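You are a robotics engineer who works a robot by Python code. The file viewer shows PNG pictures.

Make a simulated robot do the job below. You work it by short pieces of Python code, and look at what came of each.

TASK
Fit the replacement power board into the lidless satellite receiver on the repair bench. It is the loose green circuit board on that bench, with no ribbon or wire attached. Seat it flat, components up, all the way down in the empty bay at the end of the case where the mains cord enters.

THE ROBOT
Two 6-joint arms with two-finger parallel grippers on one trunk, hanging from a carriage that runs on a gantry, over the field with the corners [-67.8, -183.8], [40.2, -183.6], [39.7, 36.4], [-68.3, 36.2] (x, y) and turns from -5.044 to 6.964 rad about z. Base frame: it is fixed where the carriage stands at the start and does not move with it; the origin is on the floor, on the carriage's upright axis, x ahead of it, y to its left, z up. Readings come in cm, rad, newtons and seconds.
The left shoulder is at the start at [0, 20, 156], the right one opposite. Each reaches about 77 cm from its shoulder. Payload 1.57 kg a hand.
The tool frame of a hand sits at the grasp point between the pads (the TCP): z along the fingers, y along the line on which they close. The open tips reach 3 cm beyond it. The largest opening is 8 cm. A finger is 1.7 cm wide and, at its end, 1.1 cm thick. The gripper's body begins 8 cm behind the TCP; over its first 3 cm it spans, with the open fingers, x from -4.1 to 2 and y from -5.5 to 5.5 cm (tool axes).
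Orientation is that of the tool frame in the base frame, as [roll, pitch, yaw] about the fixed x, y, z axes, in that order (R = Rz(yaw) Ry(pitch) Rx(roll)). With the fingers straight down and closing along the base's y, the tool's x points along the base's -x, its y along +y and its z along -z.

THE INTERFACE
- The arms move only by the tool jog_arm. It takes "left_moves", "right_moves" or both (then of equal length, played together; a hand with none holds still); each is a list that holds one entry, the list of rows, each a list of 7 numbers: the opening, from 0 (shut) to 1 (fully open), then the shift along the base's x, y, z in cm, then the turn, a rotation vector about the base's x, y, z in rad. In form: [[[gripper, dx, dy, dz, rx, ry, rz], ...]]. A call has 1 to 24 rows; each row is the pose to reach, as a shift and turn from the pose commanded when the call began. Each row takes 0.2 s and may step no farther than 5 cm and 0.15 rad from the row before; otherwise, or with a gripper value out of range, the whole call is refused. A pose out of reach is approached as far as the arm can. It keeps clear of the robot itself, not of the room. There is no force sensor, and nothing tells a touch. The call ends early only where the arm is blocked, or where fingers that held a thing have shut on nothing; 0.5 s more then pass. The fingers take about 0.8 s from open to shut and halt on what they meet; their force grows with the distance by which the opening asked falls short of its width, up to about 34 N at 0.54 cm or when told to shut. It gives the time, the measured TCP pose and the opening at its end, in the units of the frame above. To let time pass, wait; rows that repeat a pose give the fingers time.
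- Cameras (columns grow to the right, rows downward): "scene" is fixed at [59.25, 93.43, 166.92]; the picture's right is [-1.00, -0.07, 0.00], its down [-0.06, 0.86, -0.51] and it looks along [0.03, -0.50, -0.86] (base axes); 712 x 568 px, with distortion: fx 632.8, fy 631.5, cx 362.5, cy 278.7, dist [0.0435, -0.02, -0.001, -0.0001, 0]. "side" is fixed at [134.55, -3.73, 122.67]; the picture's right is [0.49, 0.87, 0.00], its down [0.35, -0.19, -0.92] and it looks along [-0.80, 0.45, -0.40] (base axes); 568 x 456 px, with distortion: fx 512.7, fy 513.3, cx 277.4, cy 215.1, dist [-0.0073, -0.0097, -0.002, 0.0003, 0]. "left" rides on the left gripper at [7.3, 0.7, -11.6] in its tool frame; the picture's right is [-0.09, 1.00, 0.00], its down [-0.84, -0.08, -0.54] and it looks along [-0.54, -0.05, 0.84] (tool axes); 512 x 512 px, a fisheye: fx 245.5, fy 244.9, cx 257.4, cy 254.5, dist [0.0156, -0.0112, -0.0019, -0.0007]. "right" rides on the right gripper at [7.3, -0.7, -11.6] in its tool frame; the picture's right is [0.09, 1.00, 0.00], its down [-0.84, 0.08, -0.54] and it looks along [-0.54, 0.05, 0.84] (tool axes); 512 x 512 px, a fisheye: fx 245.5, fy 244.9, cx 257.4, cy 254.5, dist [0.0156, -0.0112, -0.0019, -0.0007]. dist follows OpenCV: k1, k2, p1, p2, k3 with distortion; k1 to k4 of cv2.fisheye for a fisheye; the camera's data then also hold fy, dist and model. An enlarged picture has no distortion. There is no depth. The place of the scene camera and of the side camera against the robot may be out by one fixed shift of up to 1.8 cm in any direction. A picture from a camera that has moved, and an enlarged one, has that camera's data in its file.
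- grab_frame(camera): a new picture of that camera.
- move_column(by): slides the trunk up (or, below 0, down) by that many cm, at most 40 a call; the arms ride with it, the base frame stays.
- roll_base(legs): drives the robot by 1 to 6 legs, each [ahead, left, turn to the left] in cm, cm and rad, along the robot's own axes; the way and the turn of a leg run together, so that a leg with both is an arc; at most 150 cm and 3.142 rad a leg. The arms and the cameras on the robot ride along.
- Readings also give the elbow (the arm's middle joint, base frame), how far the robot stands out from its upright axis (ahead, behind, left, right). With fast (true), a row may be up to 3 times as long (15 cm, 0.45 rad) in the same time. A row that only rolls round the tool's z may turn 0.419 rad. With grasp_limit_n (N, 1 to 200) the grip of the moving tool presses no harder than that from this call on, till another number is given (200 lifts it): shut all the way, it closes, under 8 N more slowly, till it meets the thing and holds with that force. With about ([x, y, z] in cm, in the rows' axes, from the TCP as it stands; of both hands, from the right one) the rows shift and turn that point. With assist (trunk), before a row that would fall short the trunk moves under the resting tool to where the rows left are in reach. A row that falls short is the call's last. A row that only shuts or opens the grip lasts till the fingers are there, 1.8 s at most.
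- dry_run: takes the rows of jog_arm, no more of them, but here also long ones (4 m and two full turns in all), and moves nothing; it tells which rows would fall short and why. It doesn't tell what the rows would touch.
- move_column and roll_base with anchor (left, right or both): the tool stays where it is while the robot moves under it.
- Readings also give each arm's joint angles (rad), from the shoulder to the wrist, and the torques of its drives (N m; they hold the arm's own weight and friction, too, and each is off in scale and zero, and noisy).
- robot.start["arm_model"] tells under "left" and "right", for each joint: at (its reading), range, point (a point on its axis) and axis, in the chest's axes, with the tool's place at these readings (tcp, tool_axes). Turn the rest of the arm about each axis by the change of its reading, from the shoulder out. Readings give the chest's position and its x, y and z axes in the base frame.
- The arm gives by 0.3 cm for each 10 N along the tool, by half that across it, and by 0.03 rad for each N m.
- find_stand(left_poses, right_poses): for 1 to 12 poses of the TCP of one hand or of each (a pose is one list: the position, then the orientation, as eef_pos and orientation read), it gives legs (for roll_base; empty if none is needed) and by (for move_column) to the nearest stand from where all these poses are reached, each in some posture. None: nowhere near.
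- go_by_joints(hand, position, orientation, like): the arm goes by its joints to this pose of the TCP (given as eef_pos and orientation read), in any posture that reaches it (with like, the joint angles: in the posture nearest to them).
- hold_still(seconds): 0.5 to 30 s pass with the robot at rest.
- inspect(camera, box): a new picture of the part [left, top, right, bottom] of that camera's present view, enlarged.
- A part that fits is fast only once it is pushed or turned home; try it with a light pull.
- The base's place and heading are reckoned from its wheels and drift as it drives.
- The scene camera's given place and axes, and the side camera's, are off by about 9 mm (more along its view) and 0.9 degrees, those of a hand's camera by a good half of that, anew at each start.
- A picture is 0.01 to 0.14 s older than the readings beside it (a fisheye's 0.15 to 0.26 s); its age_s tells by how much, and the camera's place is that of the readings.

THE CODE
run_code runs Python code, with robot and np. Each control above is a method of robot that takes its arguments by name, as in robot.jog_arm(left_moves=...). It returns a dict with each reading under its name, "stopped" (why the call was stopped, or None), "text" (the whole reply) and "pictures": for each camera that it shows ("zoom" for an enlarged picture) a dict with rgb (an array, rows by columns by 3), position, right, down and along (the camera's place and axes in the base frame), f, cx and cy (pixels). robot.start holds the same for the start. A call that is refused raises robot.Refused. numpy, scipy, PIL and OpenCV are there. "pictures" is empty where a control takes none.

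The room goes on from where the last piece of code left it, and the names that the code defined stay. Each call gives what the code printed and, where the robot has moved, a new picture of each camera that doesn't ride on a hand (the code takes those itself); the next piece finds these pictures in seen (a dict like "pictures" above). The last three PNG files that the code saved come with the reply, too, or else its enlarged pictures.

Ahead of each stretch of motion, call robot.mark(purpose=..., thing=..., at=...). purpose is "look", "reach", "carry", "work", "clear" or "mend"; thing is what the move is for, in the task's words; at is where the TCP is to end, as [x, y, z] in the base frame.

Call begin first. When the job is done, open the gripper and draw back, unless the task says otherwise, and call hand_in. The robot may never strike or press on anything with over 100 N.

Request:
begin()

```text
The code runs in /workdir/runs/start0.
time: 0.0
left_eef_pos: [23.04, 19.89, 92.27]
left_orientation: [-3.14, 0.499, -3.141]
left_grip_width: 8.01
left_joint angles: [0.0, -0.339, 0.0, 1.412, 0.0, -0.572, 0.0]
left_joint torques: [0.22, 0.87, -0.3, 3.33, 0.01, 0.46, -0.02]
left_elbow: [-6.98, 19.99, 126.27]
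right_eef_pos: [27.56, 1.82, 92.5]
right_orientation: [3.142, 0.001, 3.14]
right_grip_width: 8.0
right_joint angles: [-0.67, 0.508, 0.0, 0.452, 0.0, -0.96, 0.67]
right_joint torques: [-0.56, 9.44, -0.53, 2.65, -0.13, -0.04, 0.17]
right_elbow: [13.76, -9.2, 131.27]
trunk travel left (down, up): [-56.0, 7.6]
robot x, y, heading: [0.14, 0.01, -0.002]
stands out: [32.5, 13.0, 26.3, 28.8]
chest position: [-0.09, 0.02, 156.04]
chest axes: [[1.0, 0.0, 0.0], [0.0, 1.0, 0.0], [0.0, 0.0, 1.0]]
at 0 s; pictures: scene, side
```

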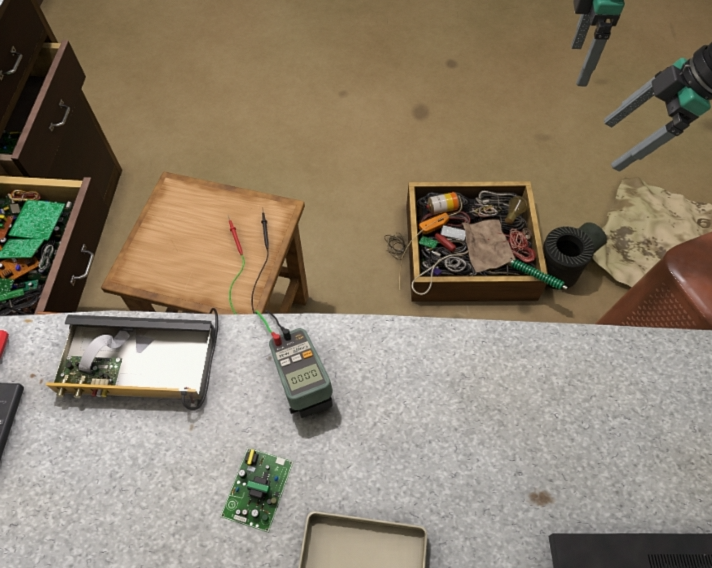

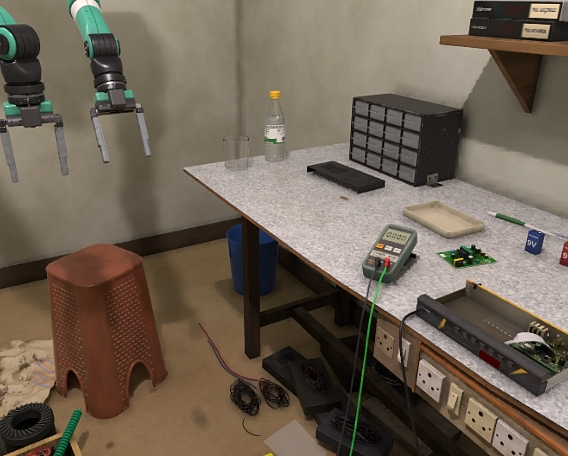

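```python
from PIL import Image
import cv2
print(robot.start.keys())
print(robot.start['arm_model'])
def save(p,name):
    Image.fromarray(p['rgb']).save(name)
z1=robot.inspect(camera='scene',box=[40,290,240,430]); save(z1['pictures']['zoom'],'a.png')
z2=robot.inspect(camera='scene',box=[205,435,315,545]); save(z2['pictures']['zoom'],'b.png')
z3=robot.inspect(camera='side',box=[400,270,568,410]); save(z3['pictures']['zoom'],'c.png')
print(z1['text']); print({k:v for k,v in z1['pictures']['zoom'].items() if k!='rgb'}, z1['pictures']['zoom']['rgb'].shape)
print({k:v for k,v in robot.start['pictures']['scene'].items() if k!='rgb'})
```

```text
dict_keys(['stopped', 'text', 'time', 'left_eef_pos', 'left_orientation', 'left_grip_width', 'left_joint angles', 'left_joint torques', 'left_elbow', 'right_eef_pos', 'right_orientation', 'right_grip_width', 'right_joint angles', 'right_joint torques', 'right_elbow', 'trunk travel left (down, up)', 'robot x, y, heading', 'stands out', 'chest position', 'chest axes', 'pictures', 'arm_model'])
{'left': {'at': [0.0, -0.33877, 0.0, 1.4111, 0.0, -0.57229, 0.0], 'range': [[-1.8675, 1.8675], [-1.15192, 2.16421], [0.0, 0.0], [0.03491, 2.56563], [-2.86234, 2.86234], [-0.95993, 2.00713], [-3.00197, 3.00197]], 'point': [[0.0, 19.96, 9.52], [0.0, 19.96, 0.0], [-3.02, 19.96, -8.57], [-6.92, 19.96, -29.68], [-1.91, 19.96, -36.21], [12.13, 19.96, -43.85], [15.49, 19.96, -50.0]], 'axis': [[0.0, 0.0, 1.0], [0.0, -1.0, 0.0], [0.0, 0.0, 0.0], [0.0, -1.0, 0.0], [-0.8783, 0.0, 0.4781], [0.0, -1.0, 0.0], [-0.4794, 0.0, 0.8776]], 'slides': [False, False, False, False, False, False, False], 'tcp': [22.92, 19.96, -63.6], 'tool_axes': [[-0.8776, 0.0001, -0.4794], [0.0, 1.0, 0.0001], [0.4794, 0.0, -0.8776]]}, 'right': {'at': [-0.67021, 0.50841, 0.0, 0.45169, -0.00017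, -0.95993, 0.67021], 'range': [[-1.8675, 1.8675], [-1.15192, 2.16421], [0.0, 0.0], [0.03491, 2.56563], [-2.86234, 2.86234], [-0.95993, 2.00713], [-3.00197, 3.00197]], 'point': [[0.0, -19.96, 9.52], [0.0, -19.96, 0.0], [3.47, -17.21, -7.94], [13.84, -8.99, -24.83], [17.17, -6.35, -31.88], [27.43, 1.79, -41.05], [27.44, 1.79, -48.05]], 'axis': [[0.0, 0.0, -1.0], [0.6211, -0.7837, 0.0], [0.0, 0.0, 0.0], [0.6211, -0.7837, 0.0], [0.642, 0.5089, -0.5735], [0.6212, -0.7837, 0.0001], [0.0002, 0.0, -1.0]], 'slides': [False, False, False, False, False, False, False], 'tcp': [27.44, 1.79, -63.55], 'tool_axes': [[-1.0, -0.0001, -0.0002], [-0.0001, 1.0, 0.0], [0.0002, 0.0, -1.0]]}}
3.61 times; it has an f, cx and cy of its own
{'position': array([ 59.25,  93.43, 166.92]), 'right': array([-0.9977, -0.0682,  0.    ]), 'down': array([-0.0589,  0.8611, -0.505 ]), 'along': array([ 0.0344, -0.5038, -0.8631]), 'f': 2284.3, 'cx': 1152.5, 'cy': -8.0, 'age_s': 0.041} (571, 712, 3)
{'position': array([ 59.25,  93.43, 166.92]), 'right': array([-0.9977, -0.0682,  0.    ]), 'down': array([-0.0589,  0.8611, -0.505 ]), 'along': array([ 0.0344, -0.5038, -0.8631]), 'f': 632.8, 'cx': 362.5, 'cy': 278.7, 'fy': 631.5, 'dist': array([ 0.0435, -0.02  , -0.001 , -0.0001,  0.    ]), 'model': 'radial', 'age_s': 0.041}
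at 0 s; pictures: a.png, b.png, c.png
```

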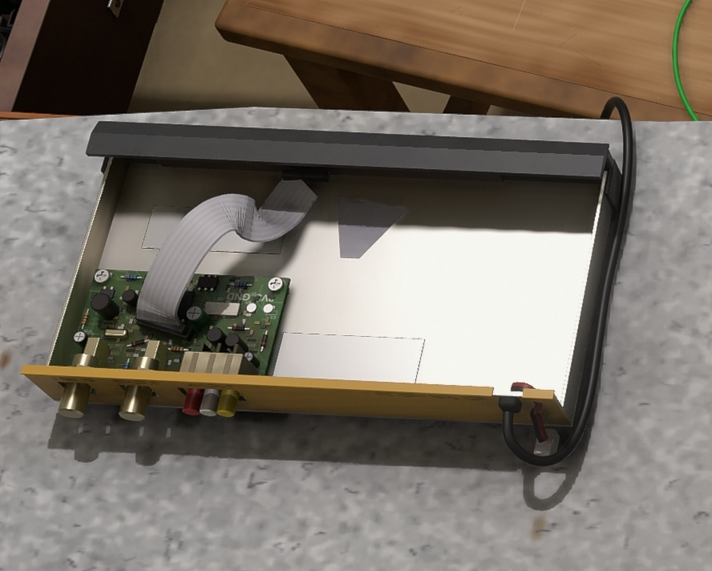

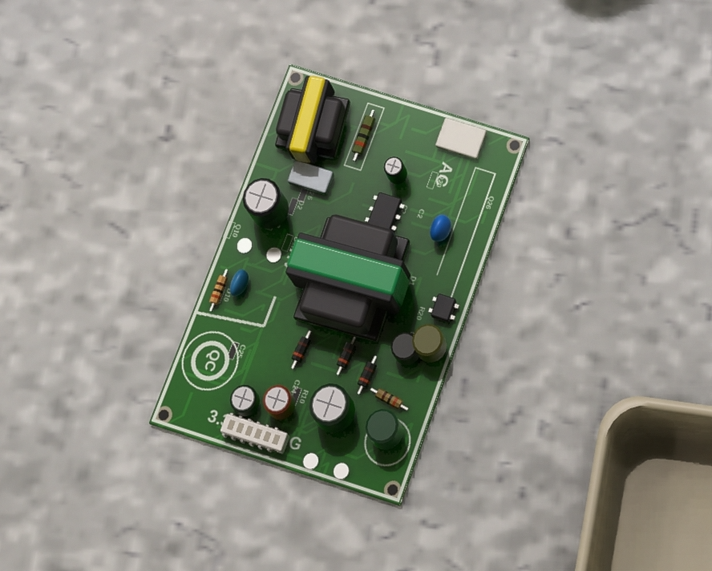

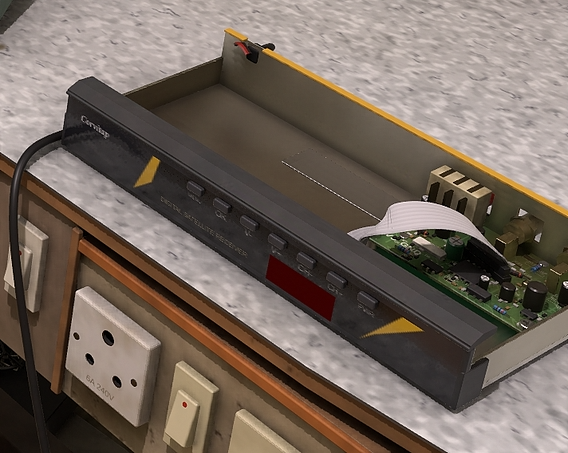

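```python
z4=robot.inspect(camera='side',box=[425,225,510,290]); save(z4['pictures']['zoom'],'a.png')
z5=robot.inspect(camera='side',box=[405,270,500,345]); save(z5['pictures']['zoom'],'b.png')
z6=robot.inspect(camera='scene',box=[120,300,235,415]); save(z6['pictures']['zoom'],'c.png')
for z in (z4,z5,z6): print(z['text'], z['pictures']['zoom']['rgb'].shape)
```

```text
6.65 times; it has an f, cx and cy of its own (453, 568, 3)
5.94 times; it has an f, cx and cy of its own (453, 568, 3)
4.97 times; it has an f, cx and cy of its own (571, 712, 3)
at 0 s; pictures: a.png, b.png, c.png
```

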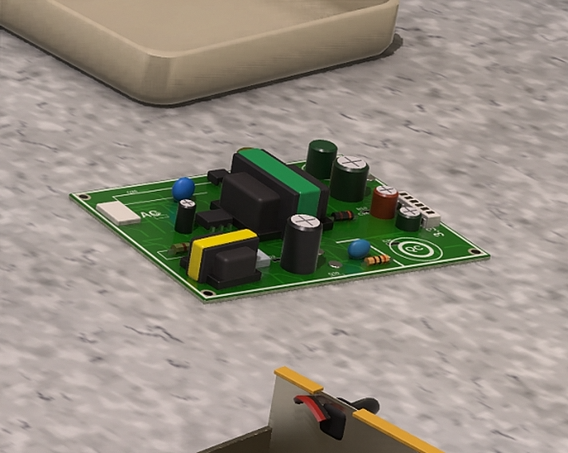

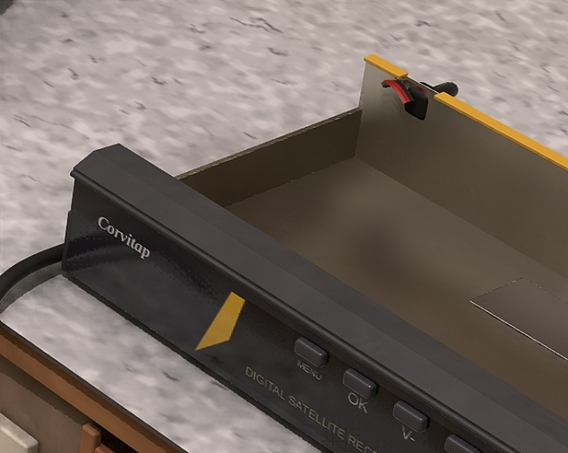

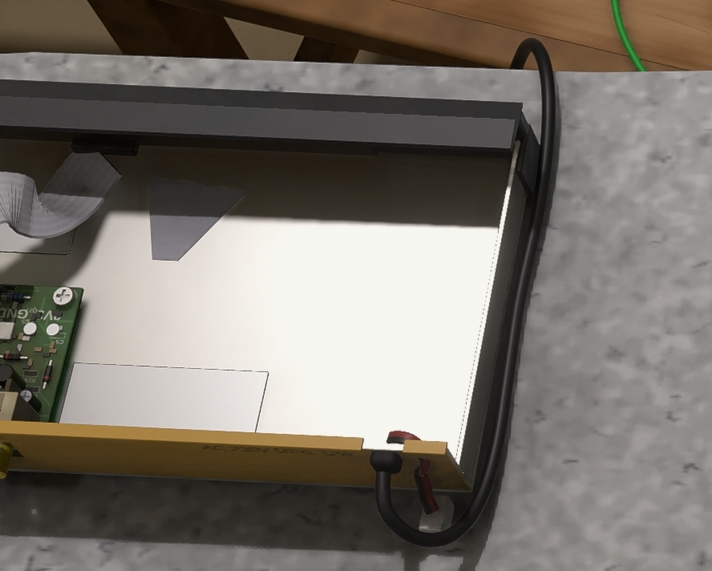

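```python
def Z(z): return z['pictures']['zoom']
def ray(p,uv):
    u,v=uv
    if 'dist' in p and p.get('model') is not None:
        K=np.array([[p['f'],0,p['cx']],[0,p.get('fy',p['f']),p['cy']],[0,0,1.]])
        pt=np.array([[[u,v]]],float)
        if p['model']=='radial': x,y=cv2.undistortPoints(pt,K,np.array(p['dist']))[0,0]
        else: x,y=cv2.fisheye.undistortPoints(pt,K,np.array(p['dist']))[0,0]
    else:
        x=(u-p['cx'])/p['f']; y=(v-p['cy'])/p['f']
    d=x*np.array(p['right'])+y*np.array(p['down'])+np.array(p['along'])
    return np.array(p['position'],float), d/np.linalg.norm(d)
def tri(*obs):
    A=np.zeros((3,3));b=np.zeros(3);rs=[]
    for p,uv in obs:
        o,d=ray(p,uv);M=np.eye(3)-np.outer(d,d);A+=M;b+=M@o;rs.append((o,M))
    X=np.linalg.solve(A,b)
    return X.round(2),[round(float(np.linalg.norm(M@(X-o))),2) for o,M in rs]
def onz(p,uv,z):
    o,d=ray(p,uv); return (o+d*(z-o[2])/d[2]).round(2)
for n,a,b in [('A',(290,66),(205,300)),('B',(529,139),(69,195)),('D',(150,423),(490,257)),('cap1',(260,194),(305,222)),('cap2',(329,403),(351,162)),('capS',(393,166),(186,202)),('capred',(277,399),(386,190))]:
    print(n,tri((Z(z2),a),(Z(z4),b)))
for n,a,b in [('rear top corner',(447,441),(364,58)),('front top inner',(514,148),(119,144)),('sticker',(268,372),(470,301))]:
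    print(n,tri((Z(z6),a),(Z(z5),b)))
```

```text
A (array([76.91, 68.52, 74.55]), [1.03, 1.03])
B (array([70.05, 70.04, 74.4 ]), [1.0, 1.0])
D (array([79.02, 78.18, 74.46]), [1.12, 1.12])
cap1 (array([76.84, 72.41, 76.06]), [1.05, 1.05])
cap2 (array([74.2 , 77.53, 75.58]), [1.09, 1.09])
capS (array([73.48, 71.26, 75.44]), [1.05, 1.05])
capred (array([75.62, 77.48, 75.29]), [1.1, 1.1])
rear top corner (array([85.04, 61.53, 78.4 ]), [0.99, 0.99])
front top inner (array([85.02, 51.95, 78.43]), [0.85, 0.85])
sticker (array([91.9 , 58.61, 75.33]), [1.02, 1.02])
at 0 s; pictures: none, as the robot has not moved
```

```python
z7=robot.inspect(camera='scene',box=[550,30,712,180]); save(Z(z7),'a.png')
z8=robot.inspect(camera='side',box=[0,80,165,200]); save(Z(z8),'b.png')
h0=robot.grab_frame(camera='left'); save(h0['pictures']['left'],'c.png')
print({k:v for k,v in h0['pictures']['left'].items() if k!='rgb'})
pi=np.pi
poses=[[74.5,74,78,pi,0,pi-0.21],[74.5,74,88,pi,0,pi-0.21],[89.5,56.5,78,pi,0,pi],[89.5,56.5,88,pi,0,pi]]
print(robot.find_stand(left_poses=poses))
```

```text
{'position': array([10.91, 20.55, 98.93]), 'right': array([0.0825, 0.9955, 0.045 ]), 'down': array([ 0.4745, -0.079 ,  0.8767]), 'along': array([ 0.8764, -0.0509, -0.4789]), 'f': 245.5, 'cx': 257.4, 'cy': 254.5, 'fy': 244.9, 'dist': array([ 0.0156, -0.0112, -0.0019, -0.0007]), 'model': 'fisheye', 'age_s': 0.176}
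{'stopped': None, 'text': 'legs: None\nby: None', 'legs': None, 'by': None, 'pictures': {}}
at 0 s; pictures: scene, side, a.png, b.png, c.png
```

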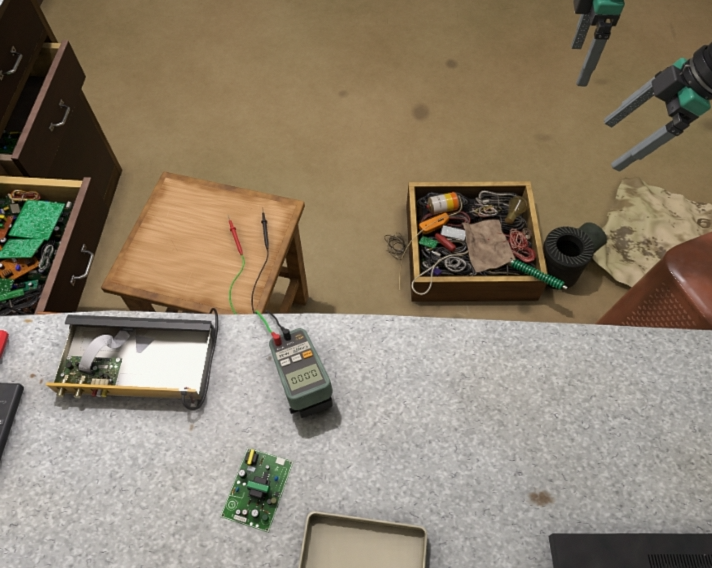

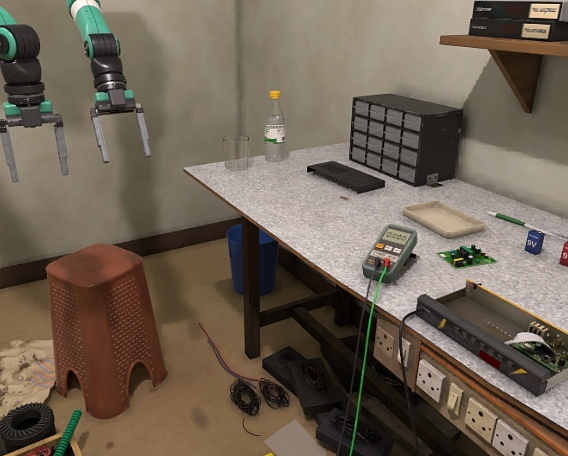

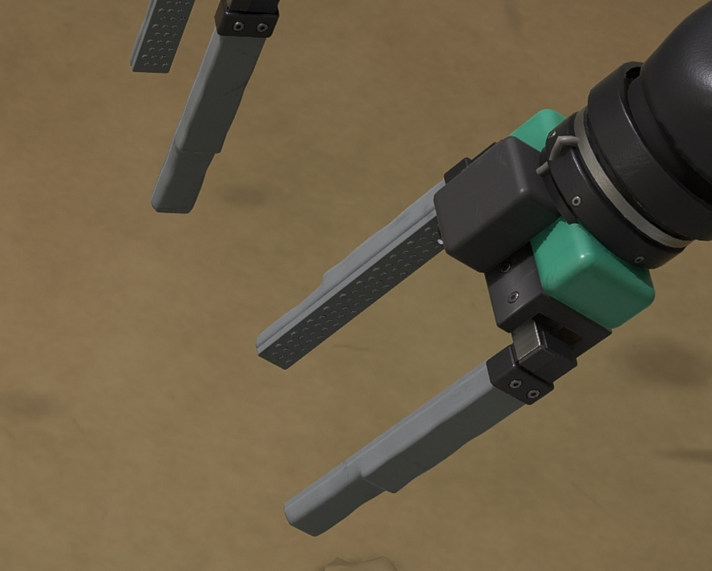

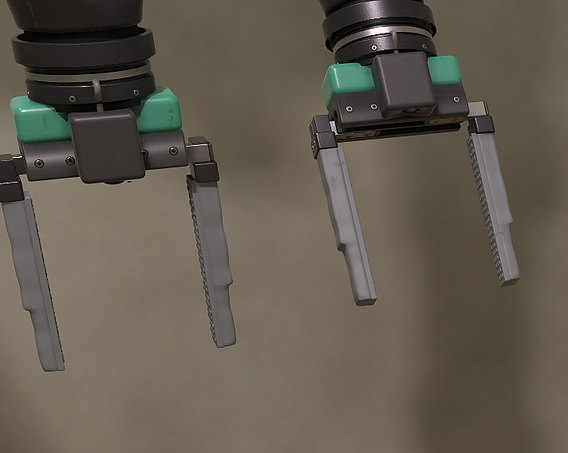

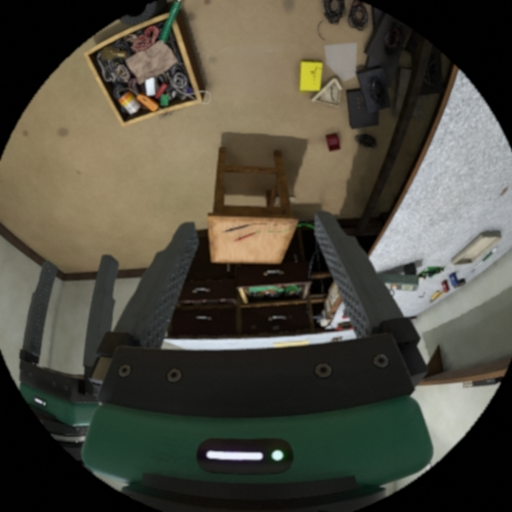

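```python
from scipy.spatial.transform import Rotation as Rot
from scipy.optimize import least_squares
AM=robot.start['arm_model']
def fk(q,hand='left'):
    m=AM[hand]; R=np.eye(3); t=np.zeros(3); pts=[]
    for i in range(7):
        ax=np.array(m['axis'][i],float); p=np.array(m['point'][i],float)
        pts.append(R@p+t)
        if np.linalg.norm(ax)<.5: continue
        Ri=Rot.from_rotvec(ax/np.linalg.norm(ax)*(q[i]-m['at'][i])).as_matrix()
        t=R@(p-Ri@p)+t; R=R@Ri
    return R@np.array(m['tcp'])+t, R@np.array(m['tool_axes']).T, pts
def Rz(a): return Rot.from_euler('z',a).as_matrix()
def E(o): return Rot.from_euler('xyz',o).as_matrix()
def ik(P,R,stand,hand='left',q0=None):
    x,y,h,zc=stand
    Pc=Rz(-h)@(np.array(P)-[x,y,zc]); Rc=Rz(-h)@R
    rg=np.array(AM[hand]['range']); idx=[0,1,3,4,5,6]
    def f(v):
        q=np.zeros(7);q[idx]=v;p,r,_=fk(q,hand)
        return np.r_[p-Pc,20*Rot.from_matrix(r@Rc.T).as_rotvec()]
    v0=np.array(q0 if q0 is not None else [0.8,0.4,0,0.4,0,-0.8,0])[idx]
    s=least_squares(f,v0,bounds=(rg[idx,0],rg[idx,1]))
    return s.x.round(2), round(float(np.linalg.norm(s.fun)),2)
for p in poses: print(p, robot.find_stand(left_poses=[p])['text'].replace('\n',' '), '| R', robot.find_stand(right_poses=[p])['text'].replace('\n',' '))
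for h in (-0.6,-0.8,-0.9):
  for zc in (134,137,140,143):
    print(h,zc)
    for p in [[74.5,74,78,pi,0,pi-0.21],[74.5,74,85,pi,0,pi-0.21],[89.5,56.5,78,pi,0,pi],[89.5,56.5,85,pi,0,pi]]:
        print('   ',ik(p[:3],E(p[3:]),(39,35.7,h,zc)))
def proj(p,X):
    d=np.array(X,float)-np.array(p['position']); c=np.array([d@p['right'],d@p['down'],d@p['along']])
    if p.get('model') is not None:
        K=np.array([[p['f'],0,p['cx']],[0,p.get('fy',p['f']),p['cy']],[0,0,1.]])
        if p['model']=='radial': return cv2.projectPoints(c[None],np.zeros(3),np.zeros(3),K,np.array(p['dist']))[0].ravel()
        return cv2.fisheye.projectPoints(c[None,None],np.zeros(3),np.zeros(3),K,np.array(p['dist']))[0].ravel()
    return np.array([p['cx']+p['f']*c[0]/c[2],p['cy']+p['f']*c[1]/c[2]])
S=robot.start
for hand in('left','right'):
    P=np.array(S[hand+'_eef_pos']);R=E(S[hand+'_orientation'])
    for s in(-1,1):
        X=P+R@[0,s*4.55,3]; print(hand,s,X.round(2),proj(Z(z7),X).round(),proj(Z(z8),X).round())
```

```text
[74.5, 74, 78, 3.141592653589793, 0, 2.931592653589793] legs: None by: None | R legs: None by: None
[74.5, 74, 88, 3.141592653589793, 0, 2.931592653589793] legs: None by: None | R legs: None by: None
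[89.5, 56.5, 78, 3.141592653589793, 0, 3.141592653589793] legs: None by: None | R legs: None by: None
[89.5, 56.5, 88, 3.141592653589793, 0, 3.141592653589793] legs: None by: None | R legs: None by: None
-0.6 134
    (array([ 1.33,  0.79,  0.03,  0.  , -0.96, -0.94]), 5.57)
    (array([ 1.33,  0.84,  0.03,  0.  , -0.96, -0.94]), 10.87)
    (array([ 0.71,  0.87,  0.03,  0.  , -0.96, -0.11]), 1.61)
    (array([ 0.71,  0.93,  0.03,  0.  , -0.96, -0.11]), 6.67)
-0.6 137
    (array([ 1.33,  0.75,  0.03,  0.  , -0.92, -0.94]), 3.85)
    (array([ 1.33,  0.82,  0.03,  0.  , -0.96, -0.94]), 8.51)
    (array([ 0.71,  0.81,  0.03,  0.  , -0.85, -0.11]), 0.12)
    (array([ 0.71,  0.9 ,  0.03,  0.  , -0.96, -0.11]), 4.34)
-0.6 140
    (array([ 1.33,  0.57,  0.33,  0.  , -0.96, -0.94]), 2.37)
    (array([ 1.33,  0.8 ,  0.03,  0.  , -0.96, -0.94]), 6.26)
    (array([ 0.71,  0.66,  0.25,  0.  , -0.88, -0.11]), 1.28)
    (array([ 0.71,  0.88,  0.03,  0.  , -0.96, -0.11]), 2.16)
-0.6 143
    (array([ 1.33,  0.42,  0.54,  0.  , -0.96, -0.94]), 0.08)
    (array([ 1.33,  0.77,  0.03,  0.  , -0.95, -0.94]), 4.38)
    (array([ 0.71,  0.61,  0.25,  0.  , -0.78, -0.11]), 3.07)
    (array([ 0.71,  0.83,  0.03,  0.  , -0.88, -0.11]), 0.63)
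-0.8 134
    (array([ 1.66,  0.78,  0.03,  0.  , -0.96, -1.07]), 5.74)
    (array([ 1.66,  0.84,  0.03,  0.  , -0.96, -1.07]), 11.04)
    (array([ 0.99,  0.84,  0.03,  0.  , -0.96, -0.19]), 3.14)
    (array([ 0.99,  0.9 ,  0.03,  0.  , -0.96, -0.19]), 8.31)
-0.8 137
    (array([ 1.66,  0.75,  0.03,  0.  , -0.92, -1.07]), 4.01)
    (array([ 1.66,  0.82,  0.03,  0.  , -0.96, -1.07]), 8.68)
    (array([ 0.99,  0.79,  0.03,  0.  , -0.88, -0.19]), 1.59)
    (array([ 0.99,  0.87,  0.03,  0.  , -0.96, -0.19]), 5.98)
-0.8 140
    (array([ 1.66,  0.57,  0.32,  0.  , -0.96, -1.07]), 2.53)
    (array([ 1.66,  0.79,  0.03,  0.  , -0.96, -1.07]), 6.43)
    (array([ 0.99,  0.59,  0.37,  0.  , -0.96, -0.19]), 0.1)
    (array([ 0.99,  0.85,  0.03,  0.  , -0.96, -0.19]), 3.78)
-0.8 143
    (array([ 1.66,  0.41,  0.55,  0.  , -0.96, -1.07]), 0.23)
    (array([ 1.66,  0.77,  0.03,  0.  , -0.96, -1.07]), 4.54)
    (array([ 0.99,  0.59,  0.25,  0.  , -0.79, -0.19]), 1.64)
    (array([ 0.99,  0.81,  0.03,  0.  , -0.91, -0.19]), 2.11)
-0.9 134
    (array([ 1.82,  0.79,  0.03,  0.  , -0.96, -1.13]), 5.56)
    (array([ 1.82,  0.84,  0.03,  0.  , -0.96, -1.13]), 10.85)
    (array([ 1.14,  0.83,  0.03,  0.  , -0.96, -0.24]), 3.71)
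    (array([ 1.14,  0.88,  0.03,  0.  , -0.96, -0.24]), 8.91)
-0.9 137
    (array([ 1.82,  0.75,  0.03,  0.  , -0.91, -1.13]), 3.84)
    (array([ 1.82,  0.82,  0.03,  0.  , -0.96, -1.13]), 8.49)
    (array([ 1.14,  0.78,  0.03,  0.  , -0.89, -0.24]), 2.12)
    (array([ 1.14,  0.86,  0.03,  0.  , -0.96, -0.24]), 6.57)
-0.9 140
    (array([ 1.82,  0.57,  0.33,  0.  , -0.96, -1.13]), 2.36)
    (array([ 1.82,  0.8 ,  0.03,  0.  , -0.96, -1.13]), 6.25)
    (array([ 1.14,  0.58,  0.36,  0.  , -0.96, -0.24]), 0.64)
    (array([ 1.14,  0.83,  0.03,  0.  , -0.96, -0.24]), 4.36)
-0.9 143
    (array([ 1.82,  0.42,  0.54,  0.  , -0.96, -1.13]), 0.07)
    (array([ 1.82,  0.77,  0.03,  0.  , -0.95, -1.13]), 4.37)
    (array([ 1.14,  0.58,  0.25,  0.  , -0.8 , -0.24]), 1.13)
    (array([ 1.14,  0.8 ,  0.03,  0.  , -0.92, -0.24]), 2.64)
left -1 [24.47 15.34 89.64] [264. 339.] [363. 302.]
left 1 [24.48 24.44 89.63] [291. 501.] [506. 282.]
right -1 [27.56 -2.73 89.5 ] [150.  56.] [ 48. 365.]
right 1 [27.57  6.37 89.5 ] [169. 192.] [219. 340.]
at 0 s; pictures: scene, side
```

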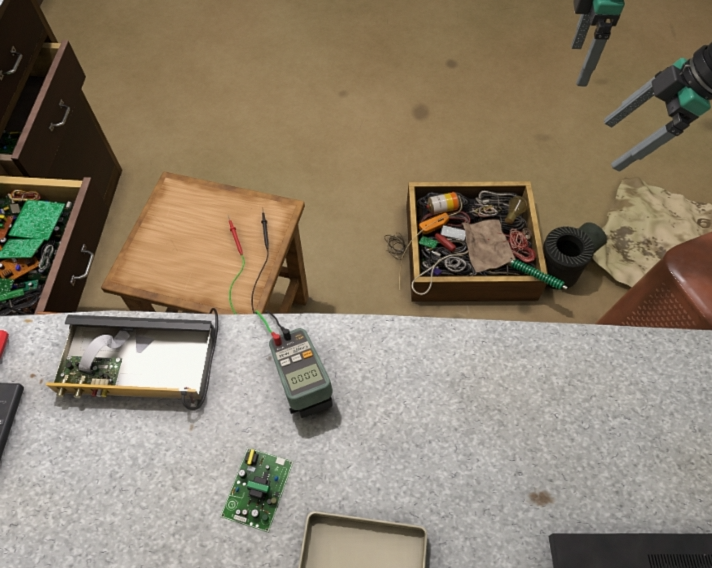

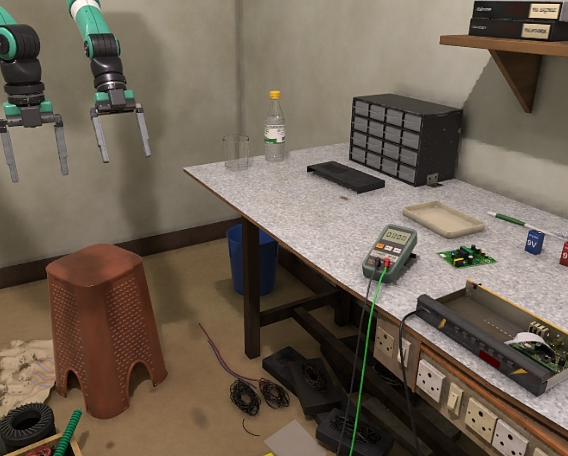

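```python
r=robot.dry_run(right_moves=[[[1,0,0,dz,0,0,0] for dz in range(1,15)]]); print(r['text'])
r=robot.dry_run(right_moves=[[[1,0,0,-dz,0,0,0] for dz in range(1,15)]]); print(r['text'])
# analytic band of chest heights for a pose
L1=np.hypot(6.92,29.68);L2=np.hypot(19.05,14.17)
a1=np.arctan2(-6.92,29.68)+0.33877; a2=np.arctan2(19.05,14.17)-(1.4111-0.33877)
def aik(P,R,stand):
    x,y,h,zc=stand
    W=Rz(-h)@(np.array(P)-22.5*R[:,2]-[x,y,zc])-[0,19.96,0]; tz=Rz(-h)@R[:,2]
    q1=np.arctan2(W[1],W[0]); r=np.hypot(W[0],W[1]); d=np.linalg.norm(W)
    c=(d*d-L1*L1-L2*L2)/(2*L1*L2)
    if c>1: return None
    e=np.arccos(c); u=np.arctan2(r,-W[2])-np.arctan2(L2*np.sin(e),L1+L2*np.cos(e))
    q2=u-a1; s=u+e-a2
    fa=np.array([np.sin(s)*np.cos(q1),np.sin(s)*np.sin(q1),-np.cos(s)])
    return q1,q2,s-q2,np.arccos(fa@tz),e
def band(P,R,xyh):
    ok=[zc for zc in np.arange(115,160,0.5) if (lambda a:a is not None and abs(a[0])<1.8 and a[3]<0.95 and a[4]>0.2)(aik(P,R,(*xyh,zc)))]
    return (min(ok),max(ok)) if ok else None
def Rt(yaw,th): return Rz(yaw)@E([pi,th,pi])
for th in (0,0.3,0.45,0.6):
  for xyh in [(39,35.7,-0.8),(39,35.7,-0.6),(39,35.7,-0.45),(39,35.7,-0.3)]:
    out=[]
    for tip,yaw in [([74.5,74,75.5],-0.21),([89,56.5,76],0)]:
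        R=Rt(yaw,th); out.append(band(np.array(tip)-3*R[:,2],R,xyh))
    print(th,xyh,out)
```

```text
right hand would fall short: row 1, 2, 3, 4, 5, 6, 7, 8, 9, 10, 11, 12, 13, 14 (row 1: joint 5 at its end (1 is at the shoulder); short by 1.0 cm and 0.0 rad; no clear posture reaches the last pose from here; it does with the tool turned by [0.367, 0.367, 0.0] rad about the base axes; with assist the robot looks for a place from which the rows are in reach)
right hand would fall short: row 1, 2, 3, 4, 5, 6, 7, 8, 9, 10, 11, 12, 13, 14 (row 1: the arm is stretched; short by 0.6 cm and 0.0 rad; no clear posture reaches the last pose from here; with assist the robot looks for a place from which the rows are in reach)
0 (39, 35.7, -0.8) [(np.float64(144.0), np.float64(144.0)), None]
0 (39, 35.7, -0.6) [None, None]
0 (39, 35.7, -0.45) [None, None]
0 (39, 35.7, -0.3) [None, None]
0.3 (39, 35.7, -0.8) [None, (np.float64(141.0), np.float64(145.5))]
0.3 (39, 35.7, -0.6) [(np.float64(143.5), np.float64(145.0)), (np.float64(140.0), np.float64(144.0))]
0.3 (39, 35.7, -0.45) [(np.float64(143.0), np.float64(145.0)), (np.float64(139.0), np.float64(142.0))]
0.3 (39, 35.7, -0.3) [(np.float64(142.0), np.float64(144.0)), (np.float64(137.5), np.float64(139.5))]
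0.45 (39, 35.7, -0.8) [None, (np.float64(137.5), np.float64(146.0))]
0.45 (39, 35.7, -0.6) [(np.float64(143.0), np.float64(144.5)), (np.float64(136.5), np.float64(145.0))]
0.45 (39, 35.7, -0.45) [(np.float64(142.0), np.float64(144.5)), (np.float64(136.0), np.float64(143.5))]
0.45 (39, 35.7, -0.3) [(np.float64(141.0), np.float64(144.0)), (np.float64(135.0), np.float64(141.5))]
0.6 (39, 35.7, -0.8) [None, (np.float64(132.5), np.float64(146.0))]
0.6 (39, 35.7, -0.6) [(np.float64(142.5), np.float64(143.0)), (np.float64(132.0), np.float64(145.0))]
0.6 (39, 35.7, -0.45) [(np.float64(141.5), np.float64(143.0)), (np.float64(131.5), np.float64(143.5))]
0.6 (39, 35.7, -0.3) [(np.float64(140.0), np.float64(143.0)), (np.float64(131.0), np.float64(142.0))]
at 0 s; pictures: scene, side
```

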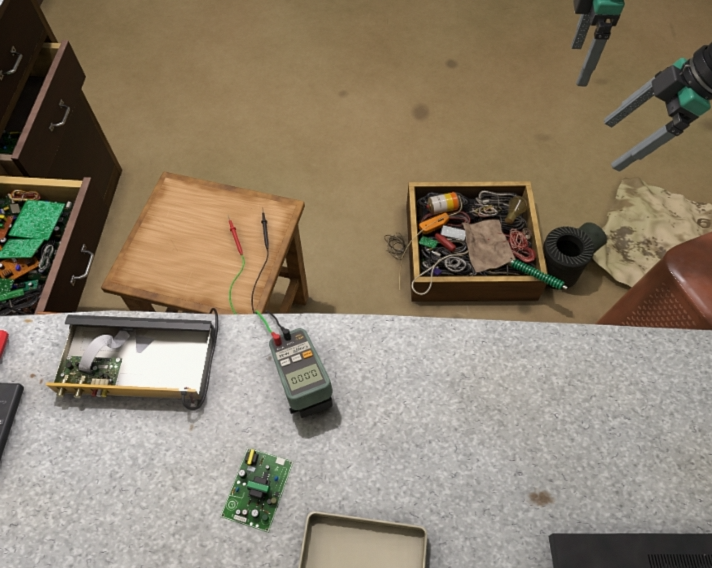

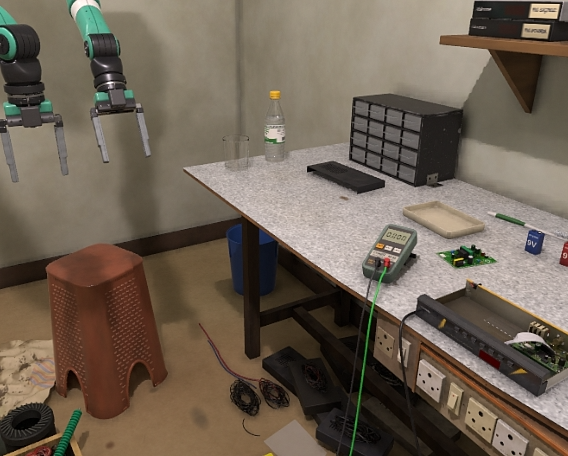

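```python
def save2(p,name,s=2,box=None,pts=None):
    im=p['rgb']
    x0=y0=0
    if box: x0,y0=box[:2]; im=im[box[1]:box[3],box[0]:box[2]]
    im=cv2.resize(im,None,fx=s,fy=s,interpolation=cv2.INTER_CUBIC)
    if pts is not None:
        for u,v in pts: cv2.drawMarker(im,(int(round((u-x0+.5)*s-.5)),int(round((v-y0+.5)*s-.5))),(255,0,255),cv2.MARKER_CROSS,9,1)
    Image.fromarray(im).save(name)
def gam(p,g=0.55):
    q=dict(p); q['rgb']=(255*(p['rgb']/255.)**g).astype(np.uint8); return q
z9=robot.inspect(camera='scene',box=[40,305,155,405]); save2(gam(Z(z9)),'a.png')
z10=robot.inspect(camera='side',box=[478,325,568,400]); save2(gam(Z(z10)),'b.png')
save2(gam(Z(z6)),'c.png')
```

```text
at 0 s; pictures: a.png, b.png, c.png
```

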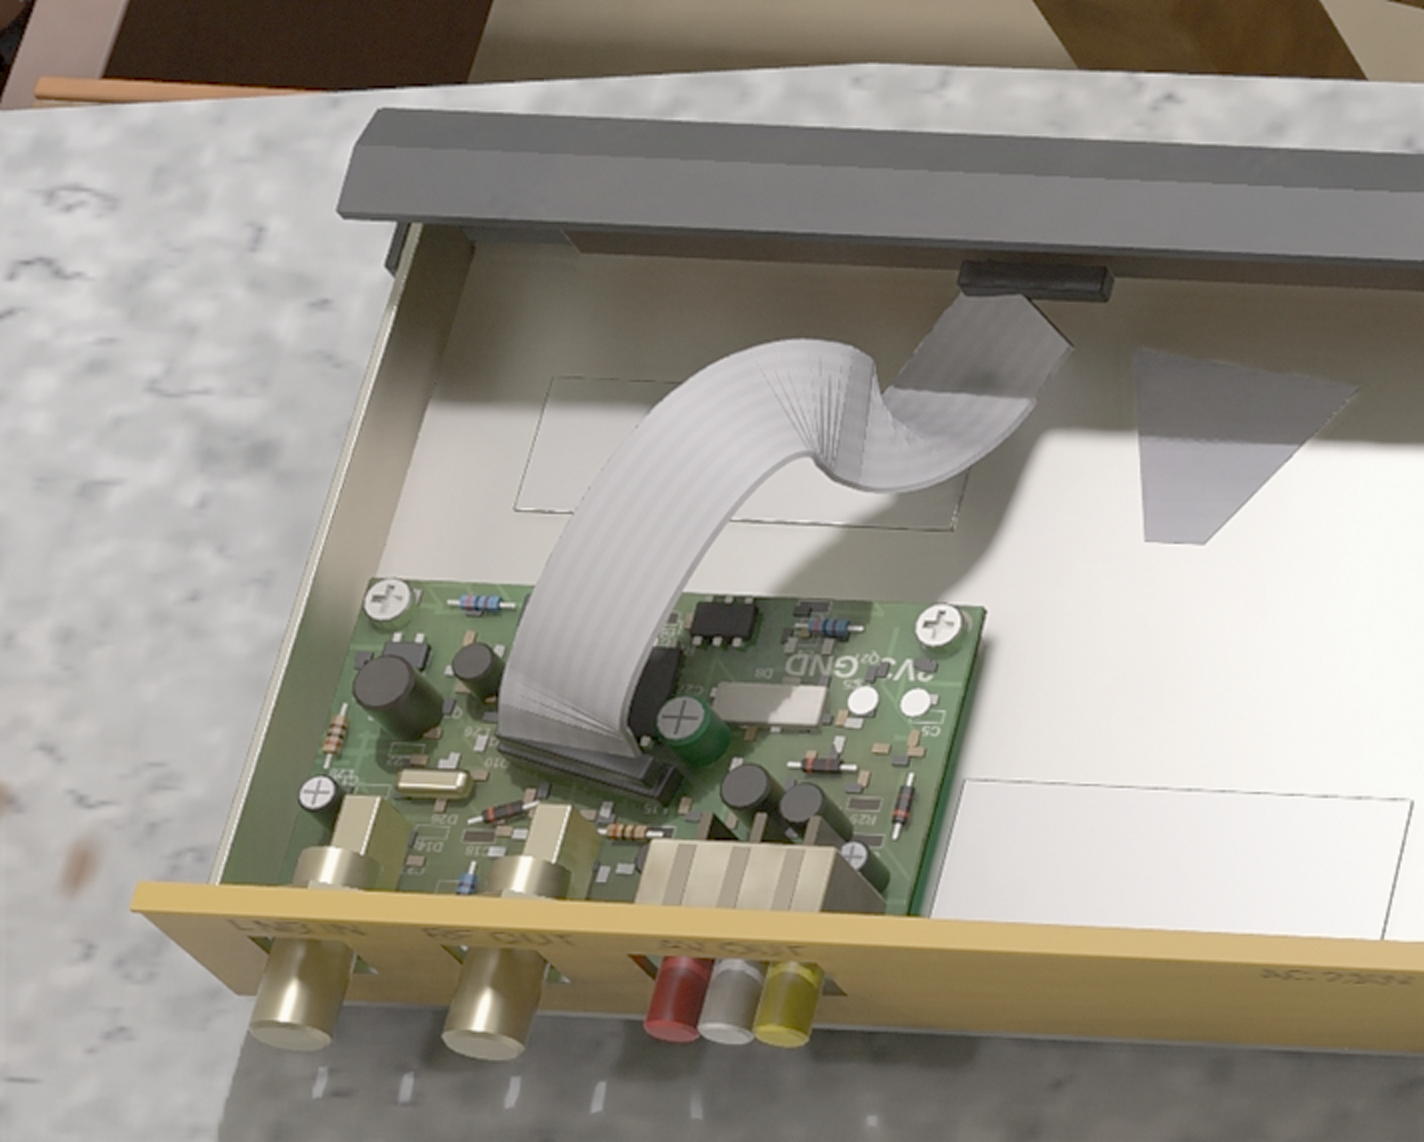

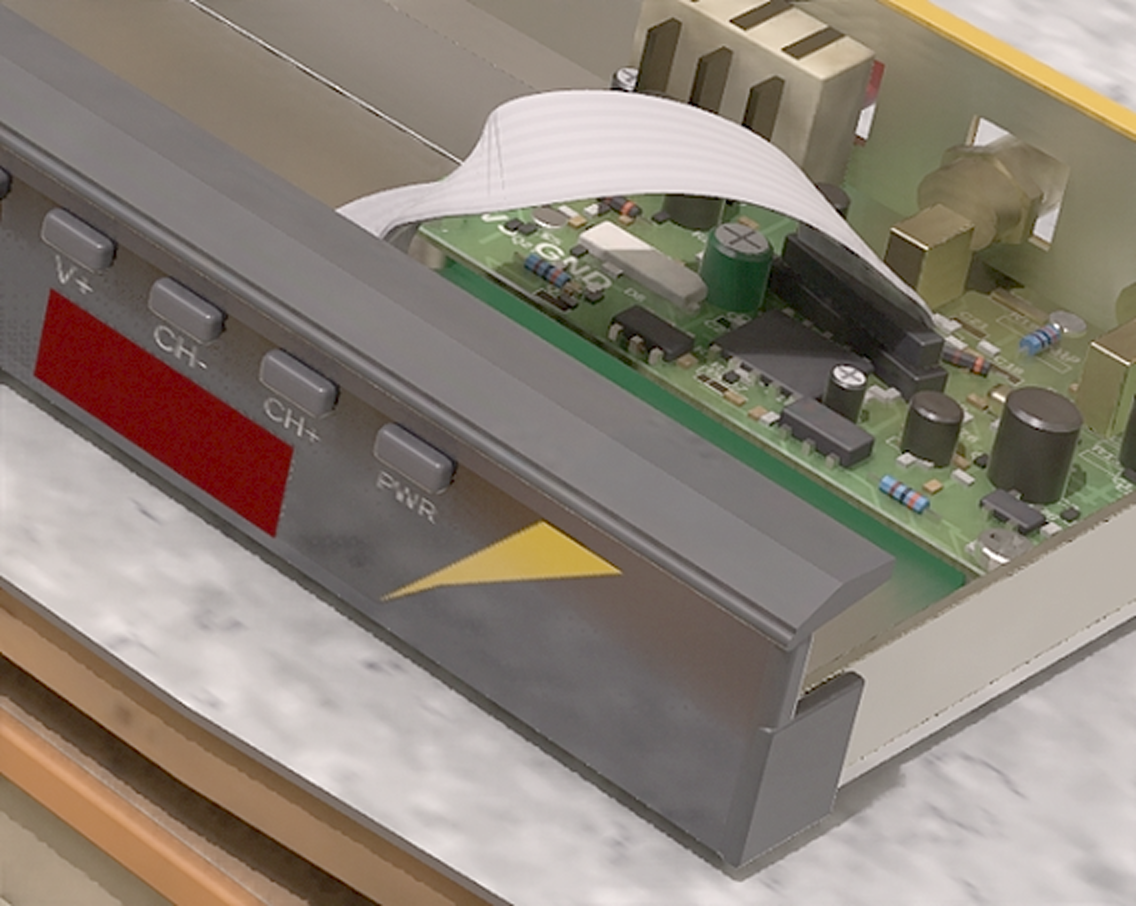

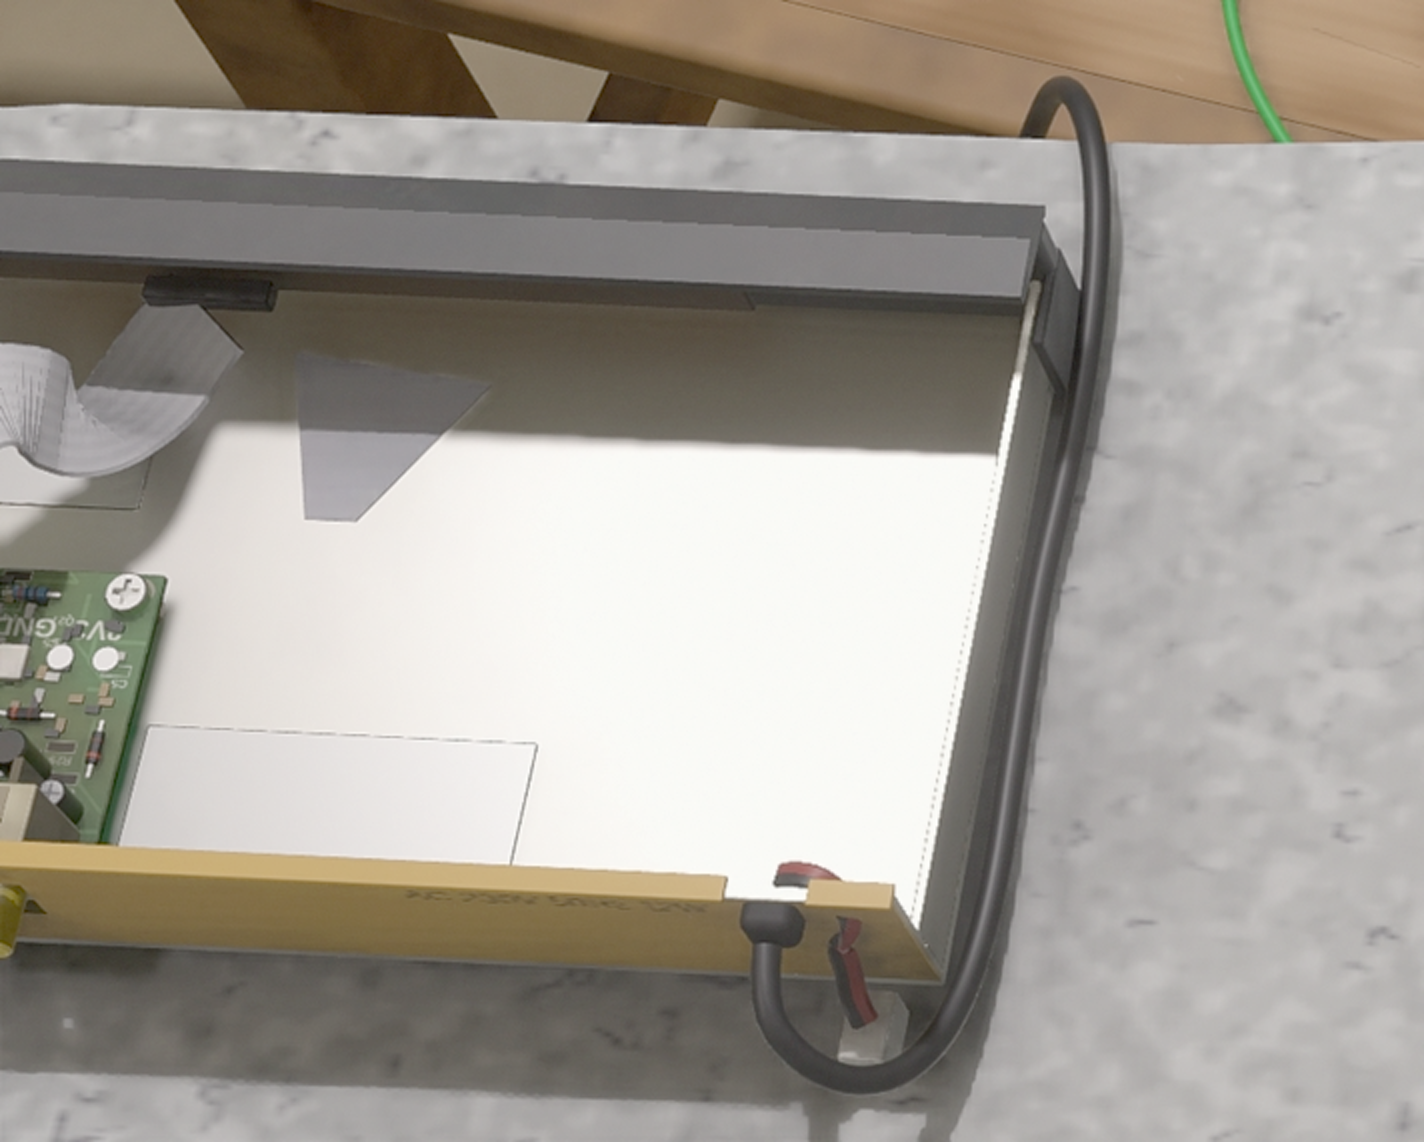

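```python
def h(u,v,s=2): return ((u+.5)/s-.5,(v+.5)/s-.5)
pairs={
'A':[(z2,(290,66)),(z4,(205,299))],'B':[(z2,(529,139)),(z4,(69,195))],'D':[(z2,(150,423)),(z4,(490,256))],
'cap1':[(z2,(260,194)),(z4,(305,222))],'cap2':[(z2,(329,403)),(z4,(351,162))],'capS':[(z2,(393,166)),(z4,(186,202))],'capred':[(z2,(277,399)),(z4,(386,190))],
'rearflange_in':[(z6,h(892,884)),(z5,(364,57))],'rearflange_out':[(z6,h(889,905)),(z5,(374,54))],
'notch_in':[(z6,h(725,877)),(z5,(435,95))],
'lipR':[(z6,h(1022,297)),(z5,(119,144))],'sticker':[(z6,h(537,744)),(z5,(470,301))],
'lipL':[(z9,h(337,210)),(z10,h(893,557))],
'gcap':[(z9,h(682,717)),(z10,h(741,238))],'screw':[(z9,h(387,598)),(z10,h(1002,542))],
'av':[(z9,h(650,840)),(z10,h(822,78))],
}
fixedpts=[]
for hand,s,a,b in [('left',-1,(271,354),(365,302)),('left',1,(299,521),(510,283)),('right',-1,(151,68),(51,368)),('right',1,(171,208),(225,345))]:
    X=np.array(S[hand+'_eef_pos'])+E(S[hand+'_orientation'])@[0,s*4.55,3]; fixedpts.append((X,a,b))
def adj(p,v):
    q=dict(p); R=Rot.from_rotvec(v[3:6]).as_matrix()
    q['position']=np.array(p['position'])+v[:3]
    for k in('right','down','along'): q[k]=R@np.array(p[k])
    return q
names=list(pairs)
X0=np.array([tri(*[(Z(z),uv) for z,uv in pairs[n]])[0] for n in names])
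def res(v):
    c=np.r_[v[12:15],0,0,0]; v1=v[:6]+c; v2=v[6:12]+c; X=v[15:].reshape(-1,3); r=[]
    for n,x in zip(names,X):
        (za,ua),(zb,ub)=pairs[n]
        r+=list((proj(adj(Z(za),v1),x)-ua)/1.2)+list((proj(adj(Z(zb),v2),x)-ub)/1.2)
    for x,a,b in fixedpts:
        r+=list((proj(adj(Z(z7),v1),x)-a)/5)+list((proj(adj(Z(z8),v2),x)-b)/4)
    r+=list(v[:3]/.55)+list(v[3:6]/.009)+list(v[6:9]/.55)+list(v[9:12]/.009)+list(v[12:15]/.8)
    D=dict(zip(names,X))
    r+=[(D['lipL'][2]-D['lipR'][2])/.03,(D['A'][2]-D['B'][2])/.03,(D['A'][2]-D['D'][2])/.03]
    return np.array(r)
s=least_squares(res,np.r_[np.zeros(15),X0.ravel()])
print(s.x[:15].round(4), np.abs(s.fun).max().round(2))
c=np.r_[s.x[12:15],0,0,0]; Vs=s.x[:6]+c; Vd=s.x[6:12]+c
D=dict(zip(names,s.x[15:].reshape(-1,3)))
for n in names: print(n,D[n].round(2))
print('board',np.linalg.norm(D['A']-D['B']),np.linalg.norm(D['A']-D['D']),np.degrees(np.arctan2(*(D['D']-D['A'])[[1,0]])))
ex=(D['lipL']-D['lipR']); print('case',np.linalg.norm(ex),np.degrees(np.arctan2(ex[1],ex[0]))); ex/=np.linalg.norm(ex); ey=np.cross([0,0,1],ex)
print('opening',(D['rearflange_in']-D['lipR'])@ey,(D['notch_in']-D['lipR'])@ey)
zf=D['sticker'][2]
for n,p,uv in [('front floor R',adj(Z(z6),Vs),h(1020,316)),('front floor mid',adj(Z(z6),Vs),h(760,305)),('rear floor corner',adj(Z(z5),Vd),(355,156))]:
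    X=onz(p,uv,zf); print(n,X,((X-D['lipR'])@ex).round(2),((X-D['lipR'])@ey).round(2))
save2(gam(Z(z2)),'a.png',3,[130,40,550,520]); save2(gam(Z(z4)),'b.png',3,[50,120,510,320]); save2(gam(Z(z5)),'c.png',3,[100,30,500,260])
```

```text
[-2.4060e-01 -5.0020e-01 -6.1450e-01 -6.0000e-04  7.2000e-03  5.0000e-04
  4.6500e-01 -6.2500e-02  4.0610e-01  6.5000e-03  3.4000e-03 -6.9000e-03
  4.7470e-01 -1.1906e+00 -4.4090e-01] 1.49
A [77.   67.83 74.87]
B [70.2  69.34 74.86]
D [79.17 77.35 74.86]
cap1 [76.96 71.67 76.41]
cap2 [74.38 76.72 76.02]
capS [73.62 70.54 75.84]
capred [75.8  76.67 75.7 ]
rearflange_in [85.04 60.91 78.57]
rearflange_out [85.05 61.26 78.58]
notch_in [87.5  60.98 78.56]
lipR [85.   51.41 78.5 ]
sticker [91.87 57.95 75.33]
lipL [106.95  51.88  78.5 ]
gcap [101.21  57.98  76.64]
screw [105.83  56.36  76.07]
av [100.57  60.1   77.83]
board 6.964170733682898 9.766083178674181 77.13096584415297
case 21.953517524082997 1.2415232877407711
opening 9.500662669621295 9.5209020597888
front floor R [85.89 50.27 75.33] 0.87 -1.15
front floor mid [90.03 50.38 75.33] 5.01 -1.13
rear floor corner [85.21 61.   75.33] 0.42 9.59
at 0 s; pictures: a.png, b.png, c.png
```

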